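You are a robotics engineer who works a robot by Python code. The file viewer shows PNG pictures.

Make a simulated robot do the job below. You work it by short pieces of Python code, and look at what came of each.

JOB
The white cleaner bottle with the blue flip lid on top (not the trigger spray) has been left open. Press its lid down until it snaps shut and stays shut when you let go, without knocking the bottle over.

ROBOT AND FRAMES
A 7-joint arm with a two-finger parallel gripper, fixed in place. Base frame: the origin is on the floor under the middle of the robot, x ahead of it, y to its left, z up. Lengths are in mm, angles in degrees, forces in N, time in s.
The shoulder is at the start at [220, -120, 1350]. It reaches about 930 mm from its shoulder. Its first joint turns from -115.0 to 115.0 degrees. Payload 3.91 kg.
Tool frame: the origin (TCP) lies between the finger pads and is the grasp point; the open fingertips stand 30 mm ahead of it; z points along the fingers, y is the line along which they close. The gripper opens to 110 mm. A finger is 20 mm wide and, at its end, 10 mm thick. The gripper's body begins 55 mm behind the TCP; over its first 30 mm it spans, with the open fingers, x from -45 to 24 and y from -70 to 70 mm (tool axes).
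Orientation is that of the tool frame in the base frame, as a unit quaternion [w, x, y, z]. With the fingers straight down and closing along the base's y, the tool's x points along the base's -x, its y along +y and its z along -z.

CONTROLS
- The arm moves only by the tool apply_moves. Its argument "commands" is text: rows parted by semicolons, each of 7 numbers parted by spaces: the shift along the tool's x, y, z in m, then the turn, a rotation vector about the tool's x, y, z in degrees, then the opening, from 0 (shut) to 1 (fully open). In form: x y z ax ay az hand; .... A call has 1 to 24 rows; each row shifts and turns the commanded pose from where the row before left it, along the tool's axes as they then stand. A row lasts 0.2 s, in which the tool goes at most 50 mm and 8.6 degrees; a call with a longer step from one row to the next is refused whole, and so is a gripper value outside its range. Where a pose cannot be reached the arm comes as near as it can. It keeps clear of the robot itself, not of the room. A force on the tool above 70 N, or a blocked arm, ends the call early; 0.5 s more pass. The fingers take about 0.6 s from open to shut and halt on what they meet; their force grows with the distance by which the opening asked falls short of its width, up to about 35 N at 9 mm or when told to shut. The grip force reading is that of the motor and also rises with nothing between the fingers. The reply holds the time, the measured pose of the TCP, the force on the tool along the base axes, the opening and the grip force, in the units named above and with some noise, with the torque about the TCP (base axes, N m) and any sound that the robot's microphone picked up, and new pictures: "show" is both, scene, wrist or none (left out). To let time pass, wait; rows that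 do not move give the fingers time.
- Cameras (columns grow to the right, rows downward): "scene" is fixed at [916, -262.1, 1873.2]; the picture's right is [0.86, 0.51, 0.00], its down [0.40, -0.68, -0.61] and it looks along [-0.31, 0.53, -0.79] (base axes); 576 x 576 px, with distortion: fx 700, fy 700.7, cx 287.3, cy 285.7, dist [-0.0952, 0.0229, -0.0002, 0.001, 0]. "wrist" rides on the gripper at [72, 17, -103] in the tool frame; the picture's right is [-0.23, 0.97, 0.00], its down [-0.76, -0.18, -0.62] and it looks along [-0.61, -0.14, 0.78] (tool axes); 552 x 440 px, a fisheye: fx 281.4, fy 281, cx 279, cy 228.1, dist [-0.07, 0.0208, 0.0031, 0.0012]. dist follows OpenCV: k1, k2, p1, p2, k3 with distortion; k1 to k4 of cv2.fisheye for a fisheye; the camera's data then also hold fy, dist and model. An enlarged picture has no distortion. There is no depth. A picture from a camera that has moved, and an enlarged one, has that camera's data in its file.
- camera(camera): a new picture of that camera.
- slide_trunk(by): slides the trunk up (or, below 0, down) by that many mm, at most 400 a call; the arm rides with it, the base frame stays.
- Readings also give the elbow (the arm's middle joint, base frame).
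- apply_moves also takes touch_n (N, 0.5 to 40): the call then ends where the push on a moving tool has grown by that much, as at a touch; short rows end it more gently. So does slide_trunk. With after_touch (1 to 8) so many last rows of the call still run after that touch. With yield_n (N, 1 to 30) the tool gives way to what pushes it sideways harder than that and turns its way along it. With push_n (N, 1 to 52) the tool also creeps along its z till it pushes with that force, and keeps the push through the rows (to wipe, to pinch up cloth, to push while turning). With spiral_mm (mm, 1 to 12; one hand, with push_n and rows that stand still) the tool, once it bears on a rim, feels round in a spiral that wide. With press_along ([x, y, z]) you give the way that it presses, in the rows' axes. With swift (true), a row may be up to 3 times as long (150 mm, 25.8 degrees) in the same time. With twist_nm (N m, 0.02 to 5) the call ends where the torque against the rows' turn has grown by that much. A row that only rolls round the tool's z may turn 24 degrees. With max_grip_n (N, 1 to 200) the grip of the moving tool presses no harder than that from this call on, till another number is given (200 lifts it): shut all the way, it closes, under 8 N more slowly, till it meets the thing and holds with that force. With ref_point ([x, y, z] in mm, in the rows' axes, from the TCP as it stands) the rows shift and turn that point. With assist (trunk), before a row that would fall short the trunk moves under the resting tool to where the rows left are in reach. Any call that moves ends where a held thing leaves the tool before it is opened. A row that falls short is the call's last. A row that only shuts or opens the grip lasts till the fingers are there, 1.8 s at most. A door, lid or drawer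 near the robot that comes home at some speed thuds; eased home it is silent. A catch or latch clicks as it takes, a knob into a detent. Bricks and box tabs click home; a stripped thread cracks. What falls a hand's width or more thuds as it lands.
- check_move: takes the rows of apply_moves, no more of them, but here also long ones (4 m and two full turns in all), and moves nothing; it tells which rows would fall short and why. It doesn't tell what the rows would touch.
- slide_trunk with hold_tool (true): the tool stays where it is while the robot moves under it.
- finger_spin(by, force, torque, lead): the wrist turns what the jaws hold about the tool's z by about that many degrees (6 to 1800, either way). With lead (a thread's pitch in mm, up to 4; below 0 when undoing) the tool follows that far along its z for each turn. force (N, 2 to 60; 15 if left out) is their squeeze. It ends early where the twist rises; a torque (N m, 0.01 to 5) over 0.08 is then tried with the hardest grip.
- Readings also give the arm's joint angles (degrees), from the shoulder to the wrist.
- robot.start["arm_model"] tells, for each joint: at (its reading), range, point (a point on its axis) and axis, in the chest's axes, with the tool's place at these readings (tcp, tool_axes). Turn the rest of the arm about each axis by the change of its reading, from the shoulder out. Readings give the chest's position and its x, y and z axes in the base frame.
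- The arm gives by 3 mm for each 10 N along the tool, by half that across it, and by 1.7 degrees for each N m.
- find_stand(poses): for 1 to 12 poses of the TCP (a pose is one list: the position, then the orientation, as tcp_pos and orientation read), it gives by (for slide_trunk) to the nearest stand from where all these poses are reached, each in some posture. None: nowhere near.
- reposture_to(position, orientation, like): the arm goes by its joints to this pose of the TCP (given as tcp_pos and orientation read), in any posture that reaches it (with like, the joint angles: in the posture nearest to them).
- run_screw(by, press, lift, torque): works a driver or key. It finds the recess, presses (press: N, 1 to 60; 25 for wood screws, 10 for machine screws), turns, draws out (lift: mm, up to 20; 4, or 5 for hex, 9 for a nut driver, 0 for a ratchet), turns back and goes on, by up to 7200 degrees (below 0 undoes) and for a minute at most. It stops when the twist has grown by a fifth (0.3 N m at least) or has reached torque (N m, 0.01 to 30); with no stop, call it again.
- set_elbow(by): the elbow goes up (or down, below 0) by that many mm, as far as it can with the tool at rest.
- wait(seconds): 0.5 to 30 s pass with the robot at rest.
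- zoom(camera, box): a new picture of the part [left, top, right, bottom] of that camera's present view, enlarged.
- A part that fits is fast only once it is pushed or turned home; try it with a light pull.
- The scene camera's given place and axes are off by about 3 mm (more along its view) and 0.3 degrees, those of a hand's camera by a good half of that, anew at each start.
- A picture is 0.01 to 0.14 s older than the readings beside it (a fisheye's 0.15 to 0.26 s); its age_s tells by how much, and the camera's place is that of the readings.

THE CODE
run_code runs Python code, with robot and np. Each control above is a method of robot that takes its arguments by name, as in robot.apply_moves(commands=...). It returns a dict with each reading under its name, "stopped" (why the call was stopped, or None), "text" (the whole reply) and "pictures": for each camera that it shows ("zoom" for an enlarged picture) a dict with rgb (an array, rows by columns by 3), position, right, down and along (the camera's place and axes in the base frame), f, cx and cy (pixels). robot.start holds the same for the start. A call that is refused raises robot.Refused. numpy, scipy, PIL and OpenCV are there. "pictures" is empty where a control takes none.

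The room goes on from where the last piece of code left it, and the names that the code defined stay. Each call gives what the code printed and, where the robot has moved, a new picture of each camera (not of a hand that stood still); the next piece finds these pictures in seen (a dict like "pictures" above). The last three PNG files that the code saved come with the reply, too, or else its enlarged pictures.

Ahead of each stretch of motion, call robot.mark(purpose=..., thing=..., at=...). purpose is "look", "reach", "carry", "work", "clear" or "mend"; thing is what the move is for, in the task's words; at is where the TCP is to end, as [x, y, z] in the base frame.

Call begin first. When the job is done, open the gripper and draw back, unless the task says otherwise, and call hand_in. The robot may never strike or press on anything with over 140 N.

Request:
begin()

```text
The code runs in /workdir/runs/start0.
time: 0.0
tcp_pos: [549.4, 74.8, 1439.0]
orientation: [0.0, 0.0, 1.0, 0.0]
contact_force: [-0.5, 0.0, 0.3]
wrist_torque: [0.0, 0.0, -0.01]
width: 110.1
grasp_force: 0.1
joint angles: [-54.0, 2.2, -23.9, 108.9, 0.9, 69.1, 29.8]
elbow: [263.8, -86.8, 1731.7]
trunk travel left (down, up): [-925.0, 65.0]
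chest position: [221.3, -1.1, 1349.3]
chest axes: [[1.0, 0.0, -0.0007], [0.0, 1.0, 0.0003], [0.0007, -0.0003, 1.0]]
at 0 s; pictures: scene, wrist
```

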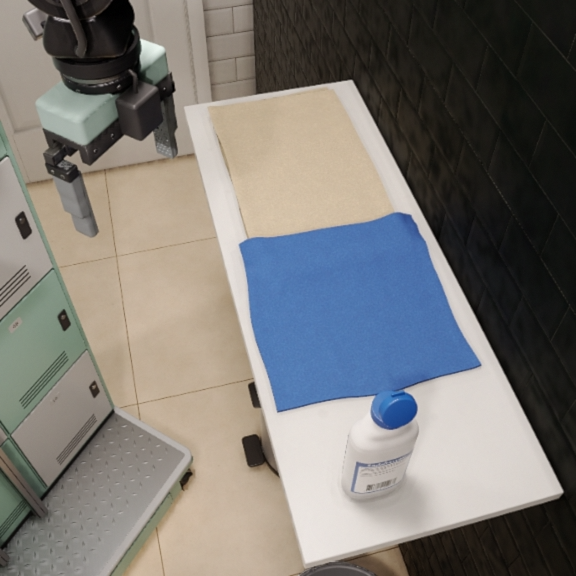

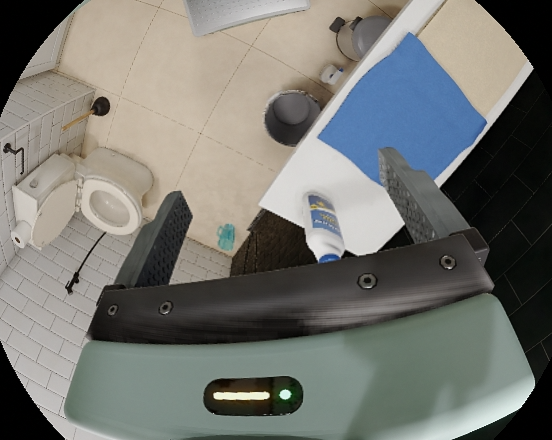

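```python
from PIL import Image
import json
print({k:(v if k!='pictures' else None) for k,v in robot.start.items()})
for k,p in robot.start['pictures'].items():
    print(k,{a:b for a,b in p.items() if a!='rgb'})
z1=robot.zoom(camera='scene',box=[345,370,441,466])
z2=robot.zoom(camera='scene',box=[300,360,470,530])
z3=robot.zoom(camera='wrist',box=[280,180,380,280])
for z in (z1,z2,z3):
    print({a:b for a,b in z['pictures']['zoom'].items() if a!='rgb'})
```

```text
{'stopped': None, 'text': 'time: 0.0\ntcp_pos: [549.4, 74.8, 1439.0]\norientation: [0.0, 0.0, 1.0, 0.0]\ncontact_force: [-0.5, 0.0, 0.3]\nwrist_torque: [0.0, 0.0, -0.01]\nwidth: 110.1\ngrasp_force: 0.1\njoint angles: [-54.0, 2.2, -23.9, 108.9, 0.9, 69.1, 29.8]\nelbow: [263.8, -86.8, 1731.7]\ntrunk travel left (down, up): [-925.0, 65.0]\nchest position: [221.3, -1.1, 1349.3]\nchest axes: [[1.0, 0.0, -0.0007], [0.0, 1.0, 0.0003], [0.0007, -0.0003, 1.0]]', 'time': 0.0, 'tcp_pos': [549.4, 74.8, 1439.0], 'orientation': [0.0, 0.0, 1.0, 0.0], 'contact_force': [-0.5, 0.0, 0.3], 'wrist_torque': [0.0, 0.0, -0.01], 'width': 110.1, 'grasp_force': 0.1, 'joint angles': [-54.0, 2.2, -23.9, 108.9, 0.9, 69.1, 29.8], 'elbow': [263.8, -86.8, 1731.7], 'trunk travel left (down, up)': [-925.0, 65.0], 'chest position': [221.3, -1.1, 1349.3], 'chest axes': [[1.0, 0.0, -0.0007], [0.0, 1.0, 0.0003], [0.0007, -0.0003, 1.0]], 'pictures': None, 'arm_model': {'at': [-53.98, 2.19, -23.86, 108.85, 0.94, 69.14, 29.79], 'range': [[-112.0, 112.0], [-18.0, 155.0], [-147.0, 147.0], [2.0, 147.0], [-164.0, 164.0], [-115.0, 115.0], [-172.0, 172.0]], 'point': [[-0.9, -119.6, -99.6], [-1.0, -119.6, 0.4], [1.5, -116.0, 114.8], [40.2, -88.6, 380.4], [139.5, -31.1, 377.5], [326.1, 75.7, 295.6], [326.2, 75.7, 225.6]], 'axis': [[0.0007, -0.0003, -1.0],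 [-0.8088, 0.5881, -0.0007], [0.0218, 0.0312, 0.9993], [-0.5019, 0.8648, -0.0161], [0.8112, 0.4642, -0.3555], [-0.4969, 0.8678, -0.0008], [0.001, -0.0004, -1.0]], 'slides': [False, False, False, False, False, False, False], 'tcp': [326.4, 75.7, 90.6], 'tool_axes': [[-1.0, -0.0002, -0.001], [-0.0002, 1.0, -0.0004], [0.001, -0.0004, -1.0]]}}
scene {'position': array([ 916. , -262.1, 1873.2]), 'right': array([0.8613, 0.5082, 0.    ]), 'down': array([ 0.4016, -0.6806, -0.6128]), 'along': array([-0.3114,  0.5278, -0.7902]), 'f': 700.0, 'cx': 287.3, 'cy': 285.7, 'fy': 700.7, 'dist': array([-0.0952,  0.0229, -0.0002,  0.001 ,  0.    ]), 'model': 'radial', 'age_s': 0.106}
wrist {'position': array([ 474.4,   91.1, 1542.7]), 'right': array([0.2255, 0.9743, 0.0011]), 'down': array([ 0.7622, -0.177 ,  0.6226]), 'along': array([ 0.6068, -0.1396, -0.7826]), 'f': 281.4, 'cx': 279.0, 'cy': 228.1, 'fy': 281.0, 'dist': array([-0.07  ,  0.0208,  0.0031,  0.0012]), 'model': 'fisheye', 'age_s': 0.206}
{'position': array([ 916. , -262.1, 1873.2]), 'right': array([0.8613, 0.5082, 0.    ]), 'down': array([ 0.4016, -0.6806, -0.6128]), 'along': array([-0.3114,  0.5278, -0.7902]), 'f': 4127.2, 'cx': -340.0, 'cy': -497.6, 'age_s': 0.106}
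{'position': array([ 916. , -262.1, 1873.2]), 'right': array([0.8613, 0.5082, 0.    ]), 'down': array([ 0.4016, -0.6806, -0.6128]), 'along': array([-0.3114,  0.5278, -0.7902]), 'f': 2315.0, 'cx': -40.3, 'cy': -245.8, 'age_s': 0.106}
{'position': array([ 474.4,   91.1, 1542.7]), 'right': array([0.2255, 0.9743, 0.0011]), 'down': array([ 0.7622, -0.177 ,  0.6226]), 'along': array([ 0.6068, -0.1396, -0.7826]), 'f': 1448.5, 'cx': -5.1, 'cy': 265.0, 'age_s': 0.206}
at 0 s; pictures: 002_zoom.png, 003_zoom.png, 004_zoom.png
```

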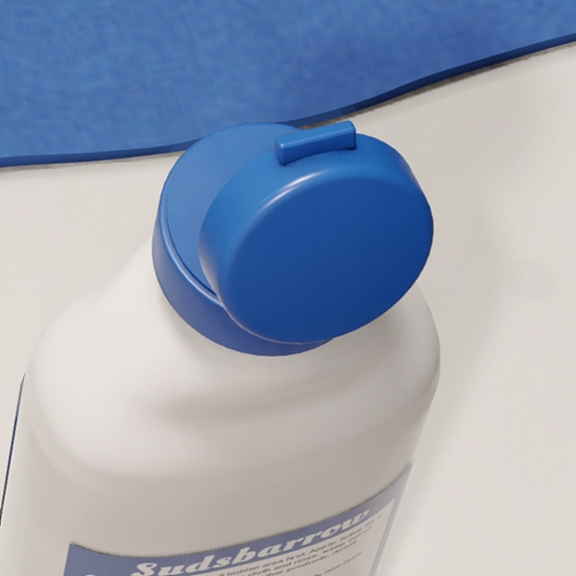

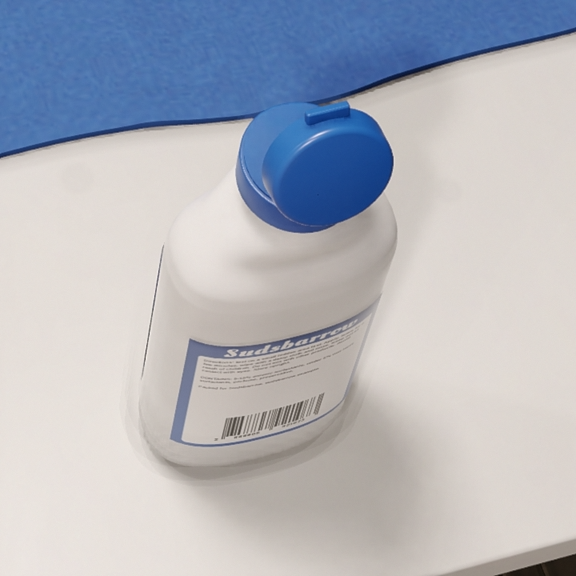

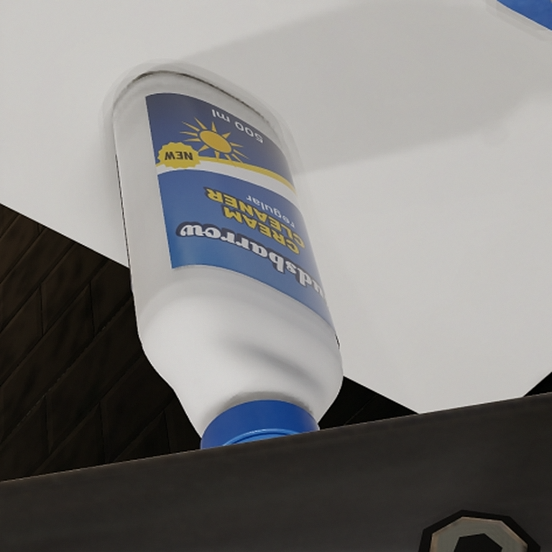

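```python
import cv2
from scipy.spatial.transform import Rotation as Rot
def ray(p,u,v):
    K=np.array([[p['f'],0,p['cx']],[0,p.get('fy',p['f']),p['cy']],[0,0,1.]])
    pt=np.array([[[u,v]]],float)
    m=p.get('model')
    if m=='fisheye': x,y=cv2.fisheye.undistortPoints(pt,K,np.array(p['dist'],float))[0,0]
    elif m=='radial': x,y=cv2.undistortPoints(pt,K,np.array(p['dist'],float))[0,0]
    else: x,y=(u-p['cx'])/p['f'],(v-p['cy'])/p['f']
    d=x*np.array(p['right'])+y*np.array(p['down'])+np.array(p['along'])
    return np.array(p['position'],float),d/np.linalg.norm(d)
def proj(p,X):
    X=np.atleast_2d(np.array(X,float))-np.array(p['position'])
    C=X@np.array([p['right'],p['down'],p['along']]).T
    K=np.array([[p['f'],0,p['cx']],[0,p.get('fy',p['f']),p['cy']],[0,0,1.]])
    m=p.get('model')
    if m=='fisheye': return cv2.fisheye.projectPoints(C[:,None,:],np.zeros(3),np.zeros(3),K,np.array(p['dist'],float))[0][:,0]
    if m=='radial': return cv2.projectPoints(C[:,None,:],np.zeros(3),np.zeros(3),K,np.array(p['dist'],float))[0][:,0]
    return np.c_[C[:,0]/C[:,2]*p['f']+p['cx'],C[:,1]/C[:,2]*p['f']+p['cy']]
def tri(*rs):
    A=np.zeros((3,3));b=np.zeros(3)
    for o,d in rs:
        M=np.eye(3)-np.outer(d,d);A+=M;b+=M@o
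    X=np.linalg.solve(A,b)
    return X,[float(np.linalg.norm(np.cross(X-o,d))) for o,d in rs]
def onz(r,z):
    o,d=r;return o+d*(z-o[2])/d[2]
S=robot.start['pictures']['scene'];W=robot.start['pictures']['wrist']
Z1=z1['pictures']['zoom'];Z2=z2['pictures']['zoom'];Z3=z3['pictures']['zoom']
for s,w in [((305,567),(260,205)),((278,411),(318,137)),((481,365),(404,212)),((240,243),(409,32)),((410,214),(486,122))]:
    print(tri(ray(S,*s),ray(W,*w)))
za=robot.zoom(camera='wrist',box=[240,110,360,230])
zb=robot.zoom(camera='scene',box=[250,390,430,570])
zc=robot.zoom(camera='wrist',box=[305,230,355,280])
```

```text
(array([ 813.52322695,  -36.99129156, 1002.25456872]), [5.361738920602331, 5.36173892060215])
(array([ 676.31179754,  122.86543087, 1009.60899932]), [2.3694203578469573, 2.3694203578469932])
(array([ 890.069566  ,  307.79049933, 1036.44216839]), [5.016517903055727, 5.016517903055806])
(array([ 474.01069319,  338.46579037, 1028.85455298]), [0.5300618922407766, 0.5300618922407694])
(array([ 679.70121514,  544.62370604, 1018.79200182]), [0.3151285259138286, 0.31512852591390256])
at 0 s; pictures: 005_zoom.png, 006_zoom.png, 007_zoom.png
```

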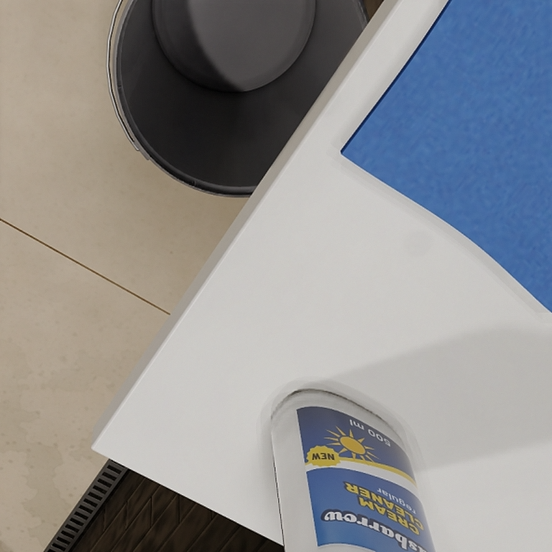

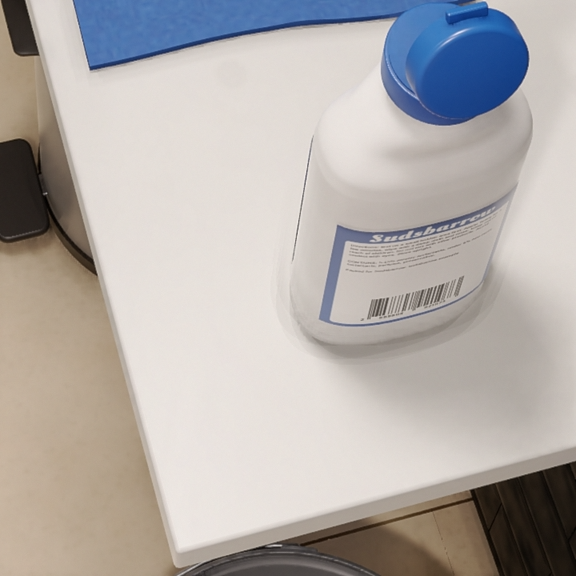

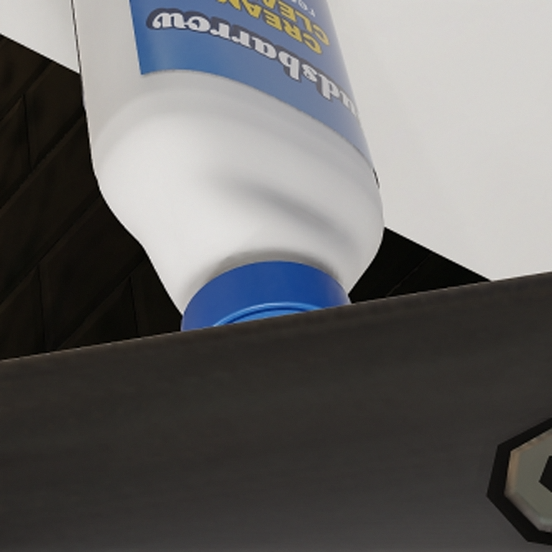

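```python
ZA=za['pictures']['zoom'];ZB=zb['pictures']['zoom'];ZC=zc['pictures']['zoom']
print('cloth corner',tri(ray(ZB,90,67),ray(ZA,342,152)))
print('table corner',tri(ray(ZB,177,554),ray(ZA,104,456)))
print('smudge',tri(ray(ZB,231,73),ray(ZA,418,243)))
# cap skirt centre
print('cap',tri(ray(Z1,268,245),ray(ZC,266,325)))
for n,p in (('Z1',Z1),('ZC',ZC)):
    Image.fromarray(p['rgb']).resize((1152,1152),Image.LANCZOS).save(n+'.png')
```

```text
cloth corner (array([ 676.55161821,  120.94610449, 1011.71626214]), [2.3493974582281916, 2.3493974582282133])
table corner (array([ 813.59233804,  -34.63521625, 1009.60414215]), [6.722450148492027, 6.722450148491995])
smudge (array([ 730.53979617,  151.13483449, 1008.98204767]), [2.218612363124552, 2.218612363124633])
cap (array([ 832.70188044,   97.87256364, 1201.20881368]), [1.5228869711813864, 1.5228869711813675])
at 0 s; pictures: Z1.png, ZC.png
```

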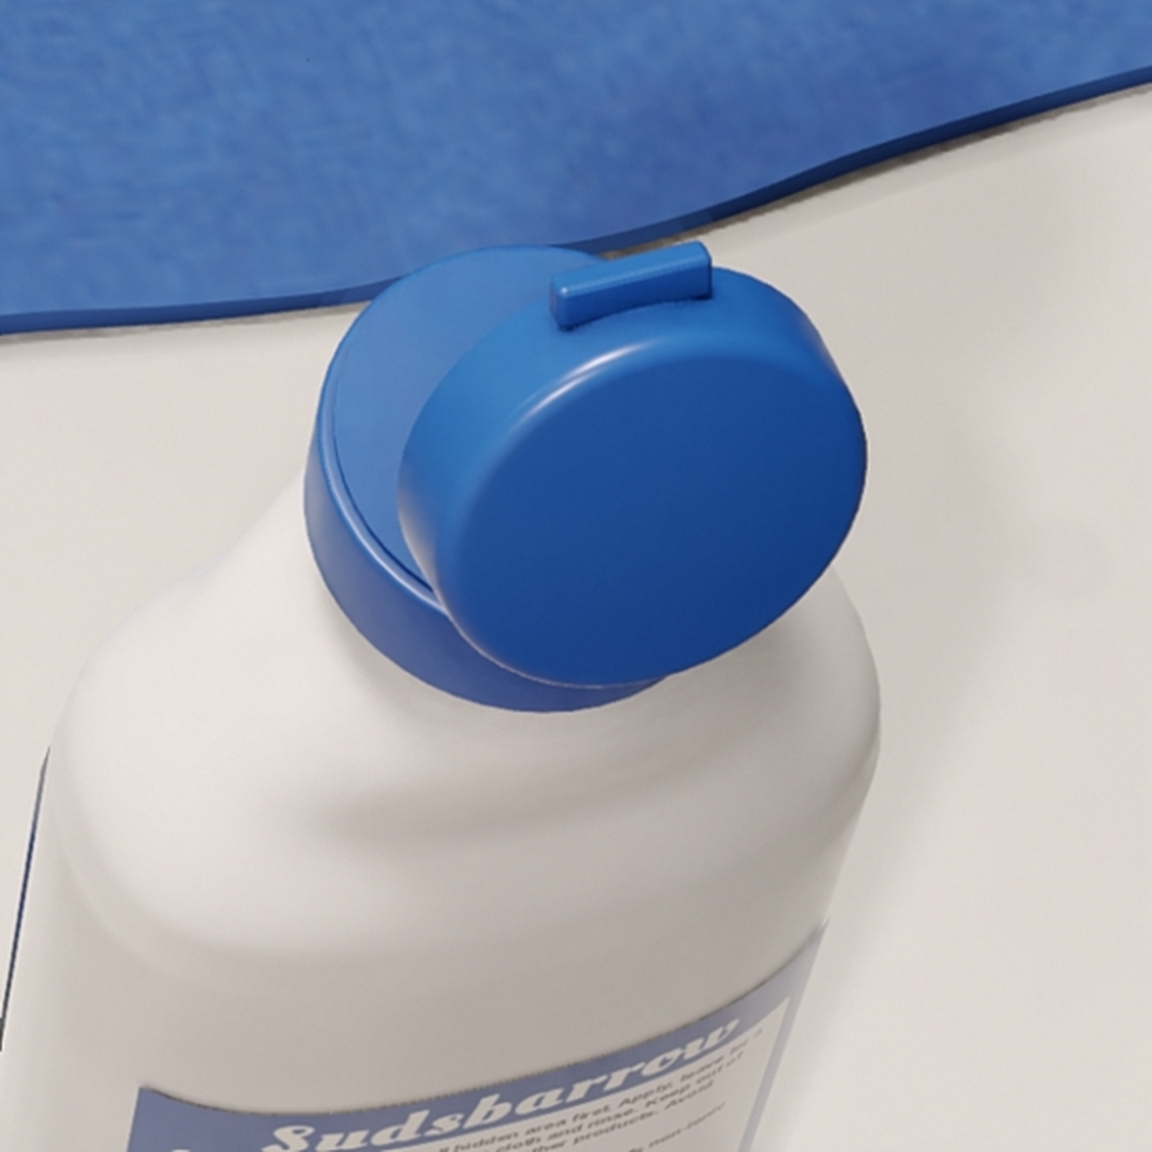

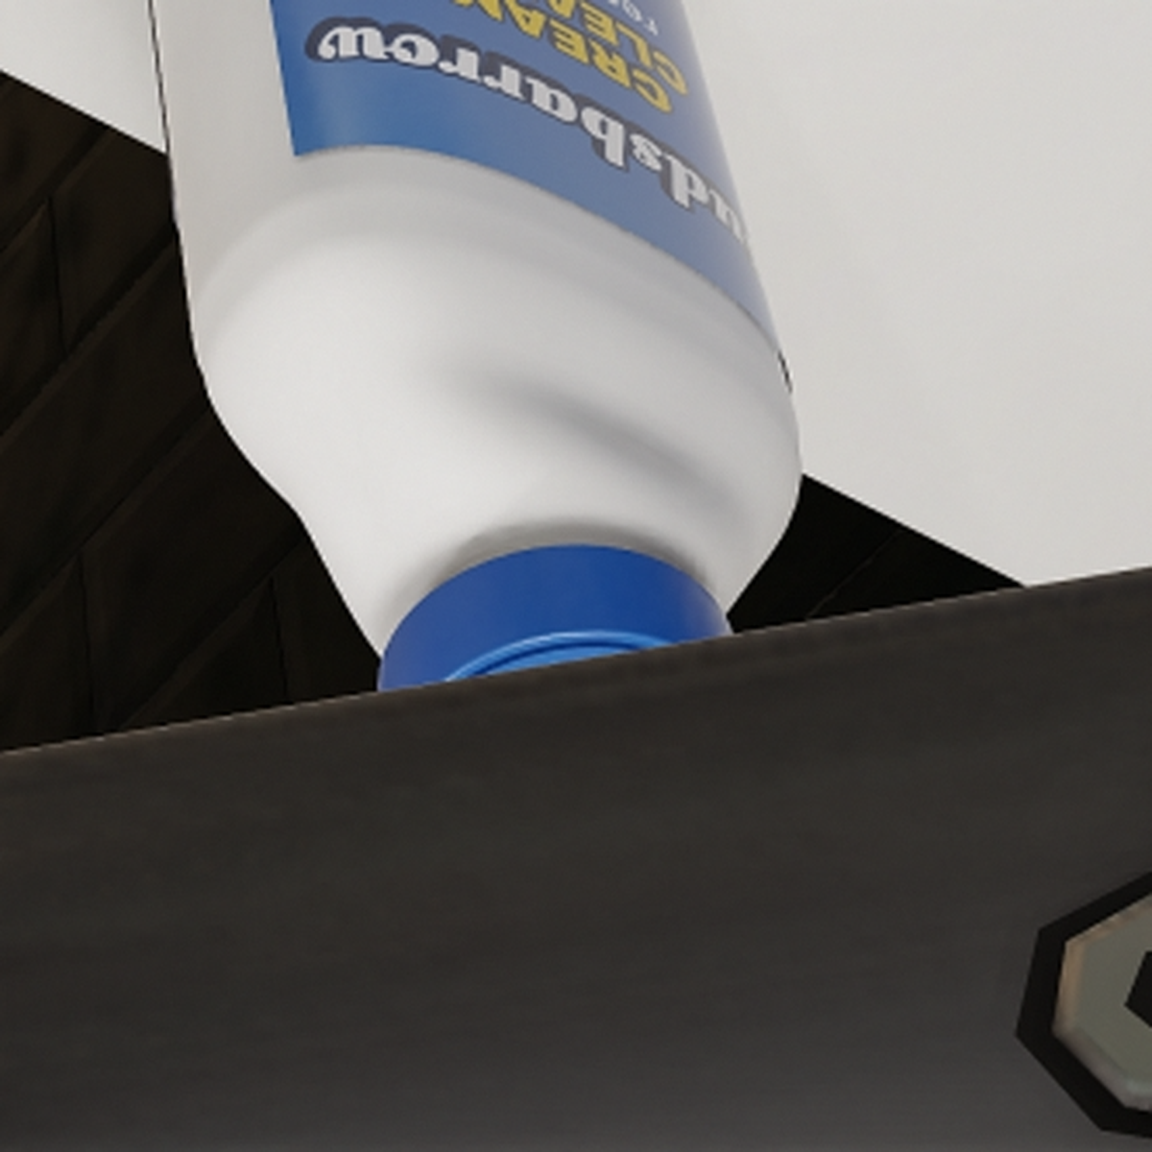

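```python
from scipy.optimize import least_squares
def sc(pts,n): return (np.array(pts,float)+.5)*n/1152-.5
sk_s=sc([(318,565),(345,615),(400,662),(460,695),(540,712),(600,706),(660,682)],576)
top_s=sc([(316,430),(325,485),(350,535),(395,582),(440,612),(335,350),(370,300),(420,265),(480,248),(540,245),(600,255)],576)
sk_w=sc([(380,670),(400,622),(450,582),(510,553),(580,544),(650,558),(700,590),(730,625)],552)
top_w=sc([(443,676),(490,645),(560,629),(620,629),(667,641)],552)
lidrim=sc([(398,490),(410,420),(450,365),(500,322),(550,298),(715,265),(770,285),(810,320)],576)
lidtop=sc([(867,450),(850,540),(800,605),(720,660),(660,680),(590,686),(520,670),(460,625),(445,540),(530,405),(620,350)],576)
t=np.linspace(0,2*np.pi,1441)
def circ(c,r,a=np.array([1,0,0.]),b=np.array([0,1,0.])): return c+r*(np.outer(np.cos(t),a)+np.outer(np.sin(t),b))
def dist(p,C,pts):
    q=proj(p,C);out=[]
    cen=q.mean(0)
    for x in pts:
        d=np.linalg.norm(q-x,axis=1);i=d.argmin();i=min(i,len(q)-2)
        tg=q[i+1]-q[i];tg/=np.linalg.norm(tg);n=np.array([tg[1],-tg[0]])
        if n@(q[i]-cen)<0:n=-n
        out.append((x-q[i])@n)
    return np.array(out)
def model(x):
    cx,cy,zb_,zt,R,h,th,ph,e=x
    f=np.array([np.cos(ph),np.sin(ph),0]);s=np.array([-np.sin(ph),np.cos(ph),0]);z=np.array([0,0,1.])
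    H=np.array([cx,cy,zt])-f*(R+e)
    u=f*np.cos(th)+z*np.sin(th);n=-f*np.sin(th)+z*np.cos(th)
    return dict(sk=circ(np.array([cx,cy,zb_]),R),top=circ(np.array([cx,cy,zt]),R-.2),rim=circ(H+u*(R+e),R,u,s),lt=circ(H+u*(R+e)+n*h,R-.4,u,s),H=H,u=u,n=n,f=f,s=s)
def res(x):
    m=model(x)
    return np.r_[dist(Z1,m['sk'],sk_s),dist(Z1,m['top'],top_s),dist(ZC,m['sk'],sk_w),dist(ZC,m['top'],top_w),dist(Z1,m['rim'],lidrim),dist(Z1,m['lt'],lidtop),x[8]*.5]
x0=[833,98,1192,1210,20,10,np.radians(65),np.radians(135),0]
r=least_squares(res,x0,x_scale=[1,1,1,1,1,1,.05,.05,1]);X=r.x
print(X[:6],np.degrees(X[6:8]),X[8],np.round(r.fun,1))
def draw(p,m,name,k=2):
    im=cv2.resize(np.ascontiguousarray(p['rgb']),None,fx=k,fy=k,interpolation=cv2.INTER_CUBIC)
    for key,c in (('sk',(255,0,0)),('top',(0,255,0)),('rim',(255,255,0)),('lt',(255,0,255))):
        q=(proj(p,m[key])+.5)*k-.5
        cv2.polylines(im,[np.round(q*8).astype(np.int32)],True,c,1,cv2.LINE_AA,3)
    Image.fromarray(im).save(name)
m=model(X);draw(Z1,m,'f1.png');draw(ZC,m,'f2.png')
# tab direction
a=onz(ray(Z1,279,143),1250);b=onz(ray(Z1,353,124),1250);print(a,b,np.degrees(np.arctan2(*(b-a)[1::-1])))
# label bottom edge
a=onz(ray(Z2,226,439),1030);b=onz(ray(Z2,321,413),1030);print(a,b,np.degrees(np.arctan2(*(b-a)[1::-1])))
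```

```text
[ 832.91921749   95.75147272 1201.49483381 1213.08478791   20.69747907
    8.22405269] [ 68.85384755 138.57531258] -6.641367247567063 [  5.9   7.1   4.6   4.3   3.1   1.   -2.    5.4   6.1   5.7   3.7   2.5
   2.8   1.3  -0.8  -4.1  -5.9  -6.8 -17.4 -11.8  -8.1  -2.1   2.1   5.5
   8.2  12.4 -11.4  -6.2  -3.2   0.2   2.9  -0.5   4.6   3.6   2.3  -1.2
  -1.4  -2.   -1.2  -1.6   2.5   2.2   0.3  -2.1  -5.   -7.2  -4.3  -2.
  -2.3  -2.9  -3.3]
[ 831.6074632    88.72561781 1250.        ] [ 840.93760878   98.49439679 1250.        ] 46.31564608934545
[ 834.82367341   72.00525172 1030.        ] [ 861.19858413   99.30140711 1030.        ] 45.9833650139471
at 0 s; pictures: f1.png, f2.png
```

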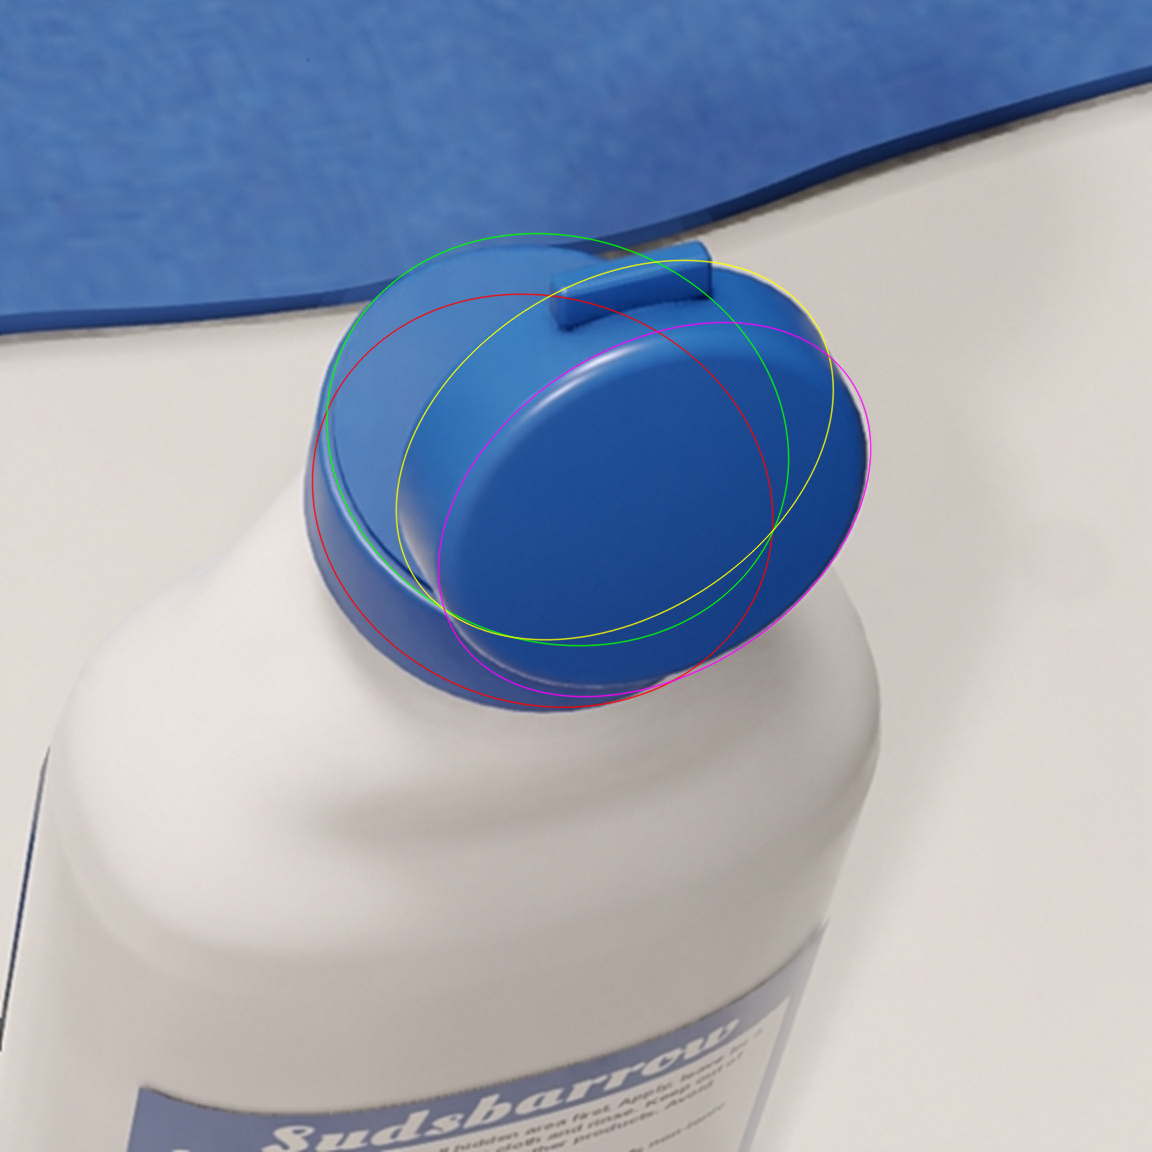

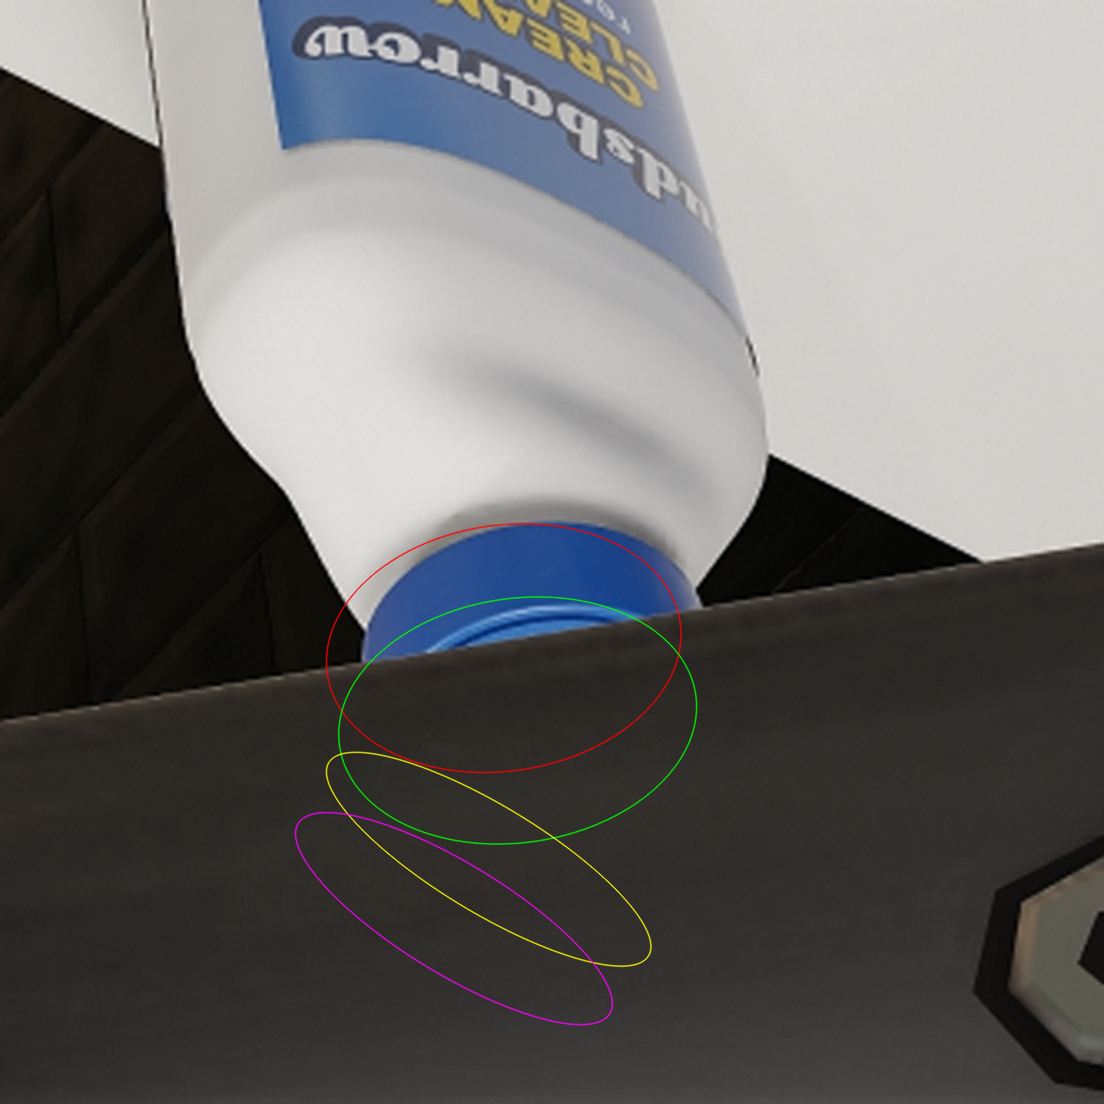

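```python
def model2(x):
    cx,cy,zb_,zt,R,h,th,ph,lf,lz=x[:10]
    f=np.array([np.cos(ph),np.sin(ph),0]);s=np.array([-np.sin(ph),np.cos(ph),0]);z=np.array([0,0,1.])
    u=f*np.cos(th)+z*np.sin(th);n=-f*np.sin(th)+z*np.cos(th)
    H=np.array([cx,cy,zt+lz])-f*(R+lf)
    L=H+u*(R+lf)
    return dict(sk=circ(np.array([cx,cy,zb_]),R),top=circ(np.array([cx,cy,zt]),R-.3),rim=circ(L,R-.3,u,s),lt=circ(L+n*h,R-1,u,s),H=H,u=u,n=n,f=f,s=s,L=L)
def shift(p,d):
    q=dict(p);q['position']=np.array(p['position'])+d;return q
def res2(x):
    m=model2(x);A=shift(Z1,x[10:13])
    return np.r_[dist(A,m['sk'],sk_s),dist(A,m['top'],top_s),dist(ZC,m['sk'],sk_w),dist(ZC,m['top'],top_w),dist(A,m['rim'],lidrim),dist(A,m['lt'],lidtop),x[8:10]*.7,x[10:13]*.3,(x[7]-np.radians(136))*100]
r=least_squares(res2,[833,98,1198,1212,20,9,np.radians(65),np.radians(136),0,0,0,0,0],x_scale=[1,1,1,1,1,1,.05,.05,1,1,1,1,1]);X=r.x
print(X[:6],np.degrees(X[6:8]),X[8:],np.round(r.fun,1))
m=model2(X);draw(shift(Z1,X[10:13]),m,'f1.png')
print(m['H'],m['L']+m['u']*X[4])
def Rof(q): return Rot.from_quat([q[1],q[2],q[3],q[0]])
def rows_for(p0,R0,poses):
    out=[];p=np.array(p0,float);Rr=R0
    for (P,Rn,g) in poses:
        d=Rr.inv().apply(np.array(P)-p)/1000;rv=np.degrees((Rr.inv()*Rn).as_rotvec())
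        out.append(' '.join('%.5f'%v for v in d)+' '+' '.join('%.3f'%v for v in rv)+' %.3f'%g)
        p=np.array(P,float);Rr=Rn
    return '; '.join(out)
f=np.array([np.cos(np.radians(136)),np.sin(np.radians(136)),0]);zz=np.array([0,0,1.])
Rg=Rot.from_matrix(np.c_[np.cross(f,-zz),f,-zz]);print(Rg.as_matrix())
p0=np.array(robot.start['tcp_pos']);R0=Rof(robot.start['orientation'])
C=np.array([X[0],X[1],0])
pre=C-f*38+zz*1310
print(pre)
print(robot.check_move(commands=rows_for(p0,R0,[(pre,Rg,0),(C+zz*1245,Rg,0)]))['text'])
```

```text
[ 835.51768621   99.23899792 1199.20944218 1211.5195022    20.24545548
    9.04431771] [ 68.71723445 134.90707601] [-1.05542743  3.39560185  3.69243115  4.24109102 -0.83832184] [-0.8  0.4 -1.3 -0.3  0.8  0.9  0.7  0.6  1.   0.8 -0.4 -0.7 -0.2  0.5
  0.5 -0.6 -0.5  0.4 -1.2  0.  -1.1  0.8  1.  -0.  -1.5  0.4 -0.2  1.4
  0.2 -0.1 -0.9  0.2  2.9  1.2  0.1 -2.7 -0.1 -0.4 -0.5 -0.1  1.2  0.9
  0.7 -0.3 -1.3 -2.   0.1 -0.5 -0.8  0.9 -0.7  2.4  1.1  1.3 -0.3 -1.9]
[ 849.06506008   85.64760956 1214.91510405] [ 838.96000789   95.78549238 1251.66110537]
[[-0.69465837 -0.7193398  -0.        ]
 [-0.7193398   0.69465837  0.        ]
 [ 0.          0.         -1.        ]]
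[ 862.85259862   72.84197984 1310.        ]
every row is in reach
at 0 s; pictures: scene, wrist, f1.png
```

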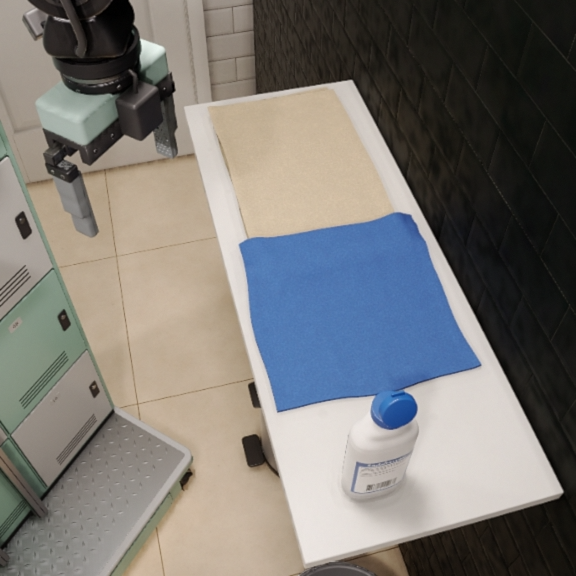

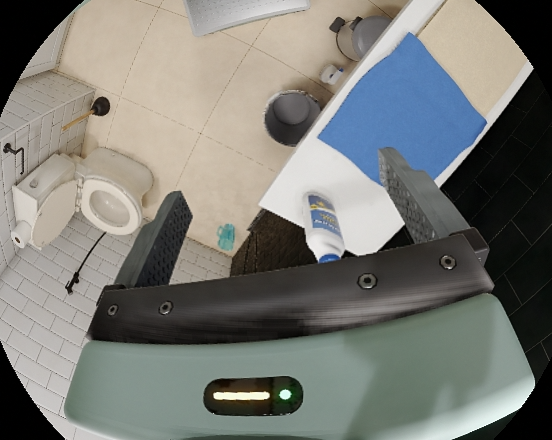

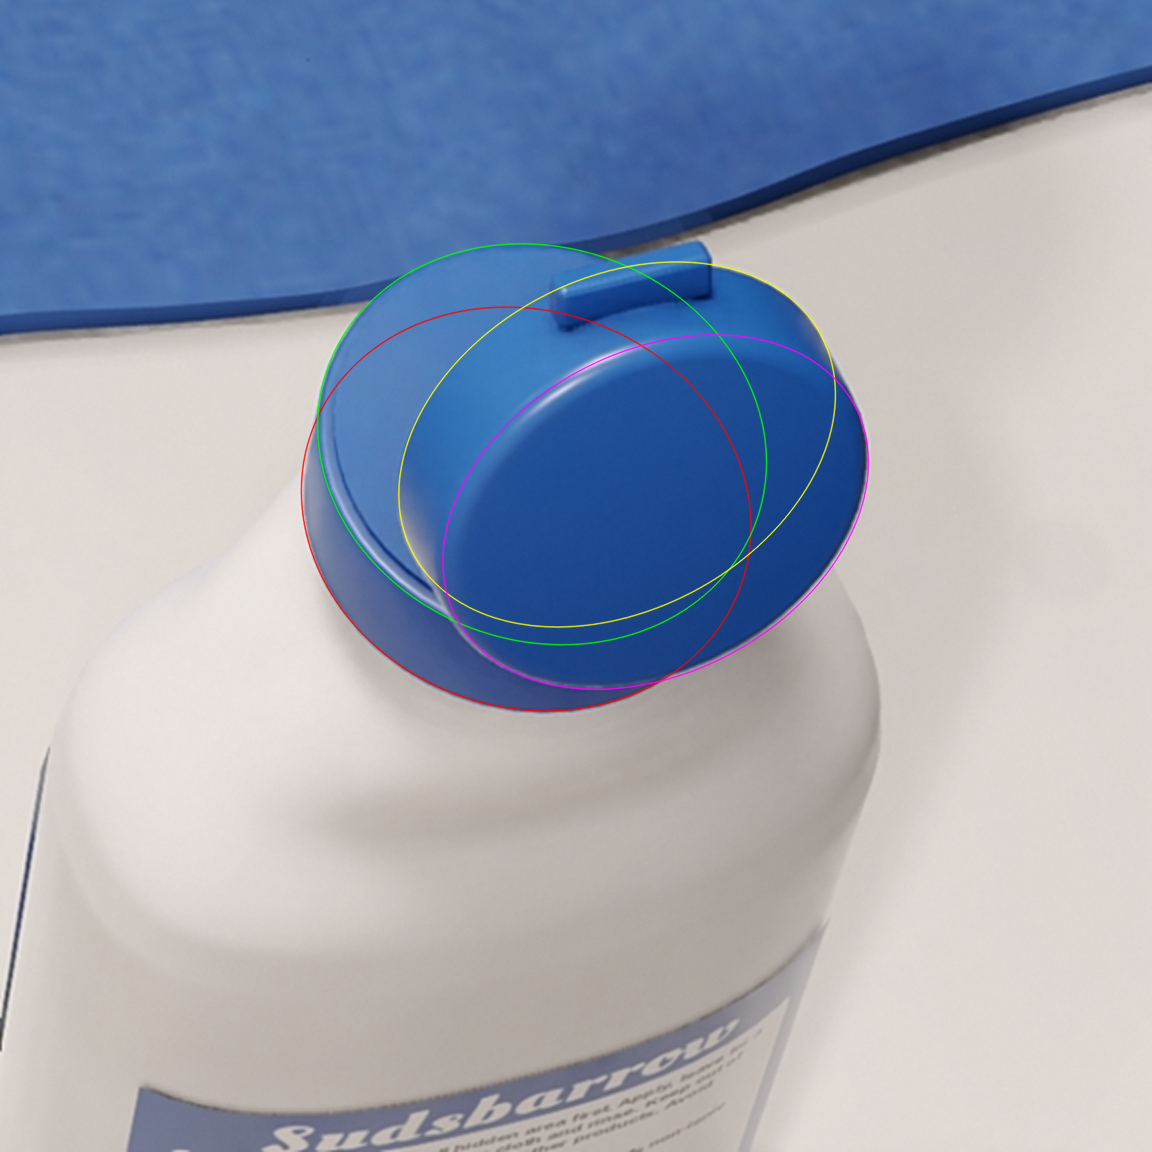

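```python
from scipy.spatial.transform import Slerp
pre=C-f*36+zz*1305
N=12
sl=Slerp([0,1],Rot.concatenate([R0,Rg]))
ctrl=p0+(pre-p0)*.75+zz*25
poses=[]
for i in range(1,N+1):
    a=i/N;b=.5-.5*np.cos(np.pi*a);b=.75*b+.25*a
    P=(1-b)**2*p0+2*b*(1-b)*ctrl+b*b*pre
    poses.append((P,sl(b),max(0,1-a*1.6)))
st=np.linalg.norm(np.diff([p0]+[q[0] for q in poses],axis=0),axis=1);print(st.round())
assert st.max()<50
robot.mark(purpose='reach',thing='blue flip lid of the white cleaner bottle',at=pre.round(1).tolist())
r=robot.apply_moves(commands=rows_for(p0,R0,poses),show='none');print(r['text'])
cmdP=pre.copy()
```

```text
[16. 28. 36. 42. 44. 42. 38. 32. 25. 19. 12.  7.]
time: 3.5
tcp_pos: [859.6, 74.7, 1305.7]
orientation: [-0.001, -0.39, 0.921, -0.001]
contact_force: [-0.1, -0.5, -0.3]
wrist_torque: [-0.03, -0.02, 0.01]
width: 0.0
grasp_force: 27.8
joint angles: [-22.3, 53.9, -13.2, 49.0, 10.8, 78.2, -33.8]
elbow: [530.0, -5.5, 1543.4]
joints allow a turn about the tool's z of: [220.0, -150.0]
trunk travel left (down, up): [-925.0, 65.0]
chest position: [221.1, -1.1, 1351.4]
chest axes: [[1.0, 0.0, -0.0012], [0.0, 1.0, 0.0002], [0.0012, -0.0002, 1.0]]
at 4 s; pictures: scene, wrist
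```

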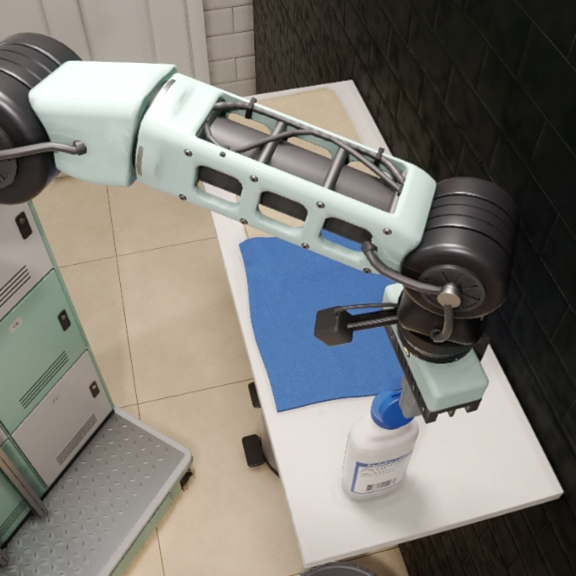

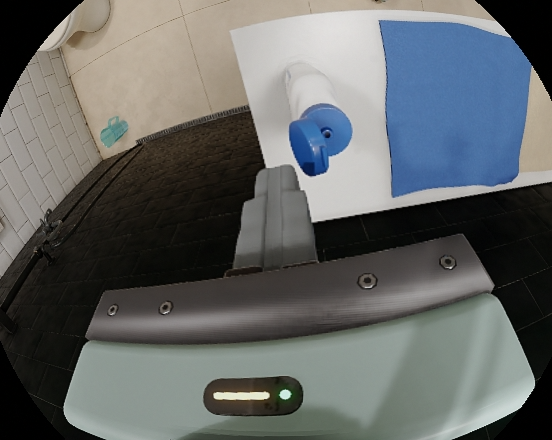

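```python
r1=r
zd=robot.zoom(camera='wrist',box=[250,90,360,200]);ZD=zd['pictures']['zoom']
ze=robot.zoom(camera='scene',box=[345,360,441,456]);ZE=ze['pictures']['zoom']
print({a:b for a,b in ZD.items() if a!='rgb'})
Image.fromarray(ZD['rgb']).resize((1152,1152),Image.LANCZOS).save('ZD.png')
Image.fromarray(ZE['rgb']).resize((1152,1152),Image.LANCZOS).save('ZE.png')
draw(ZD,m,'f2.png')
```

```text
{'position': array([ 796.8,   34.1, 1409.7]), 'right': array([-5.429e-01,  8.398e-01,  5.000e-04]), 'down': array([0.6587, 0.4254, 0.6207]), 'along': array([ 0.5211,  0.3373, -0.7841]), 'f': 1183.1, 'cx': 147.3, 'cy': 671.2, 'age_s': 0.185}
at 4 s; pictures: ZD.png, ZE.png, f2.png
```

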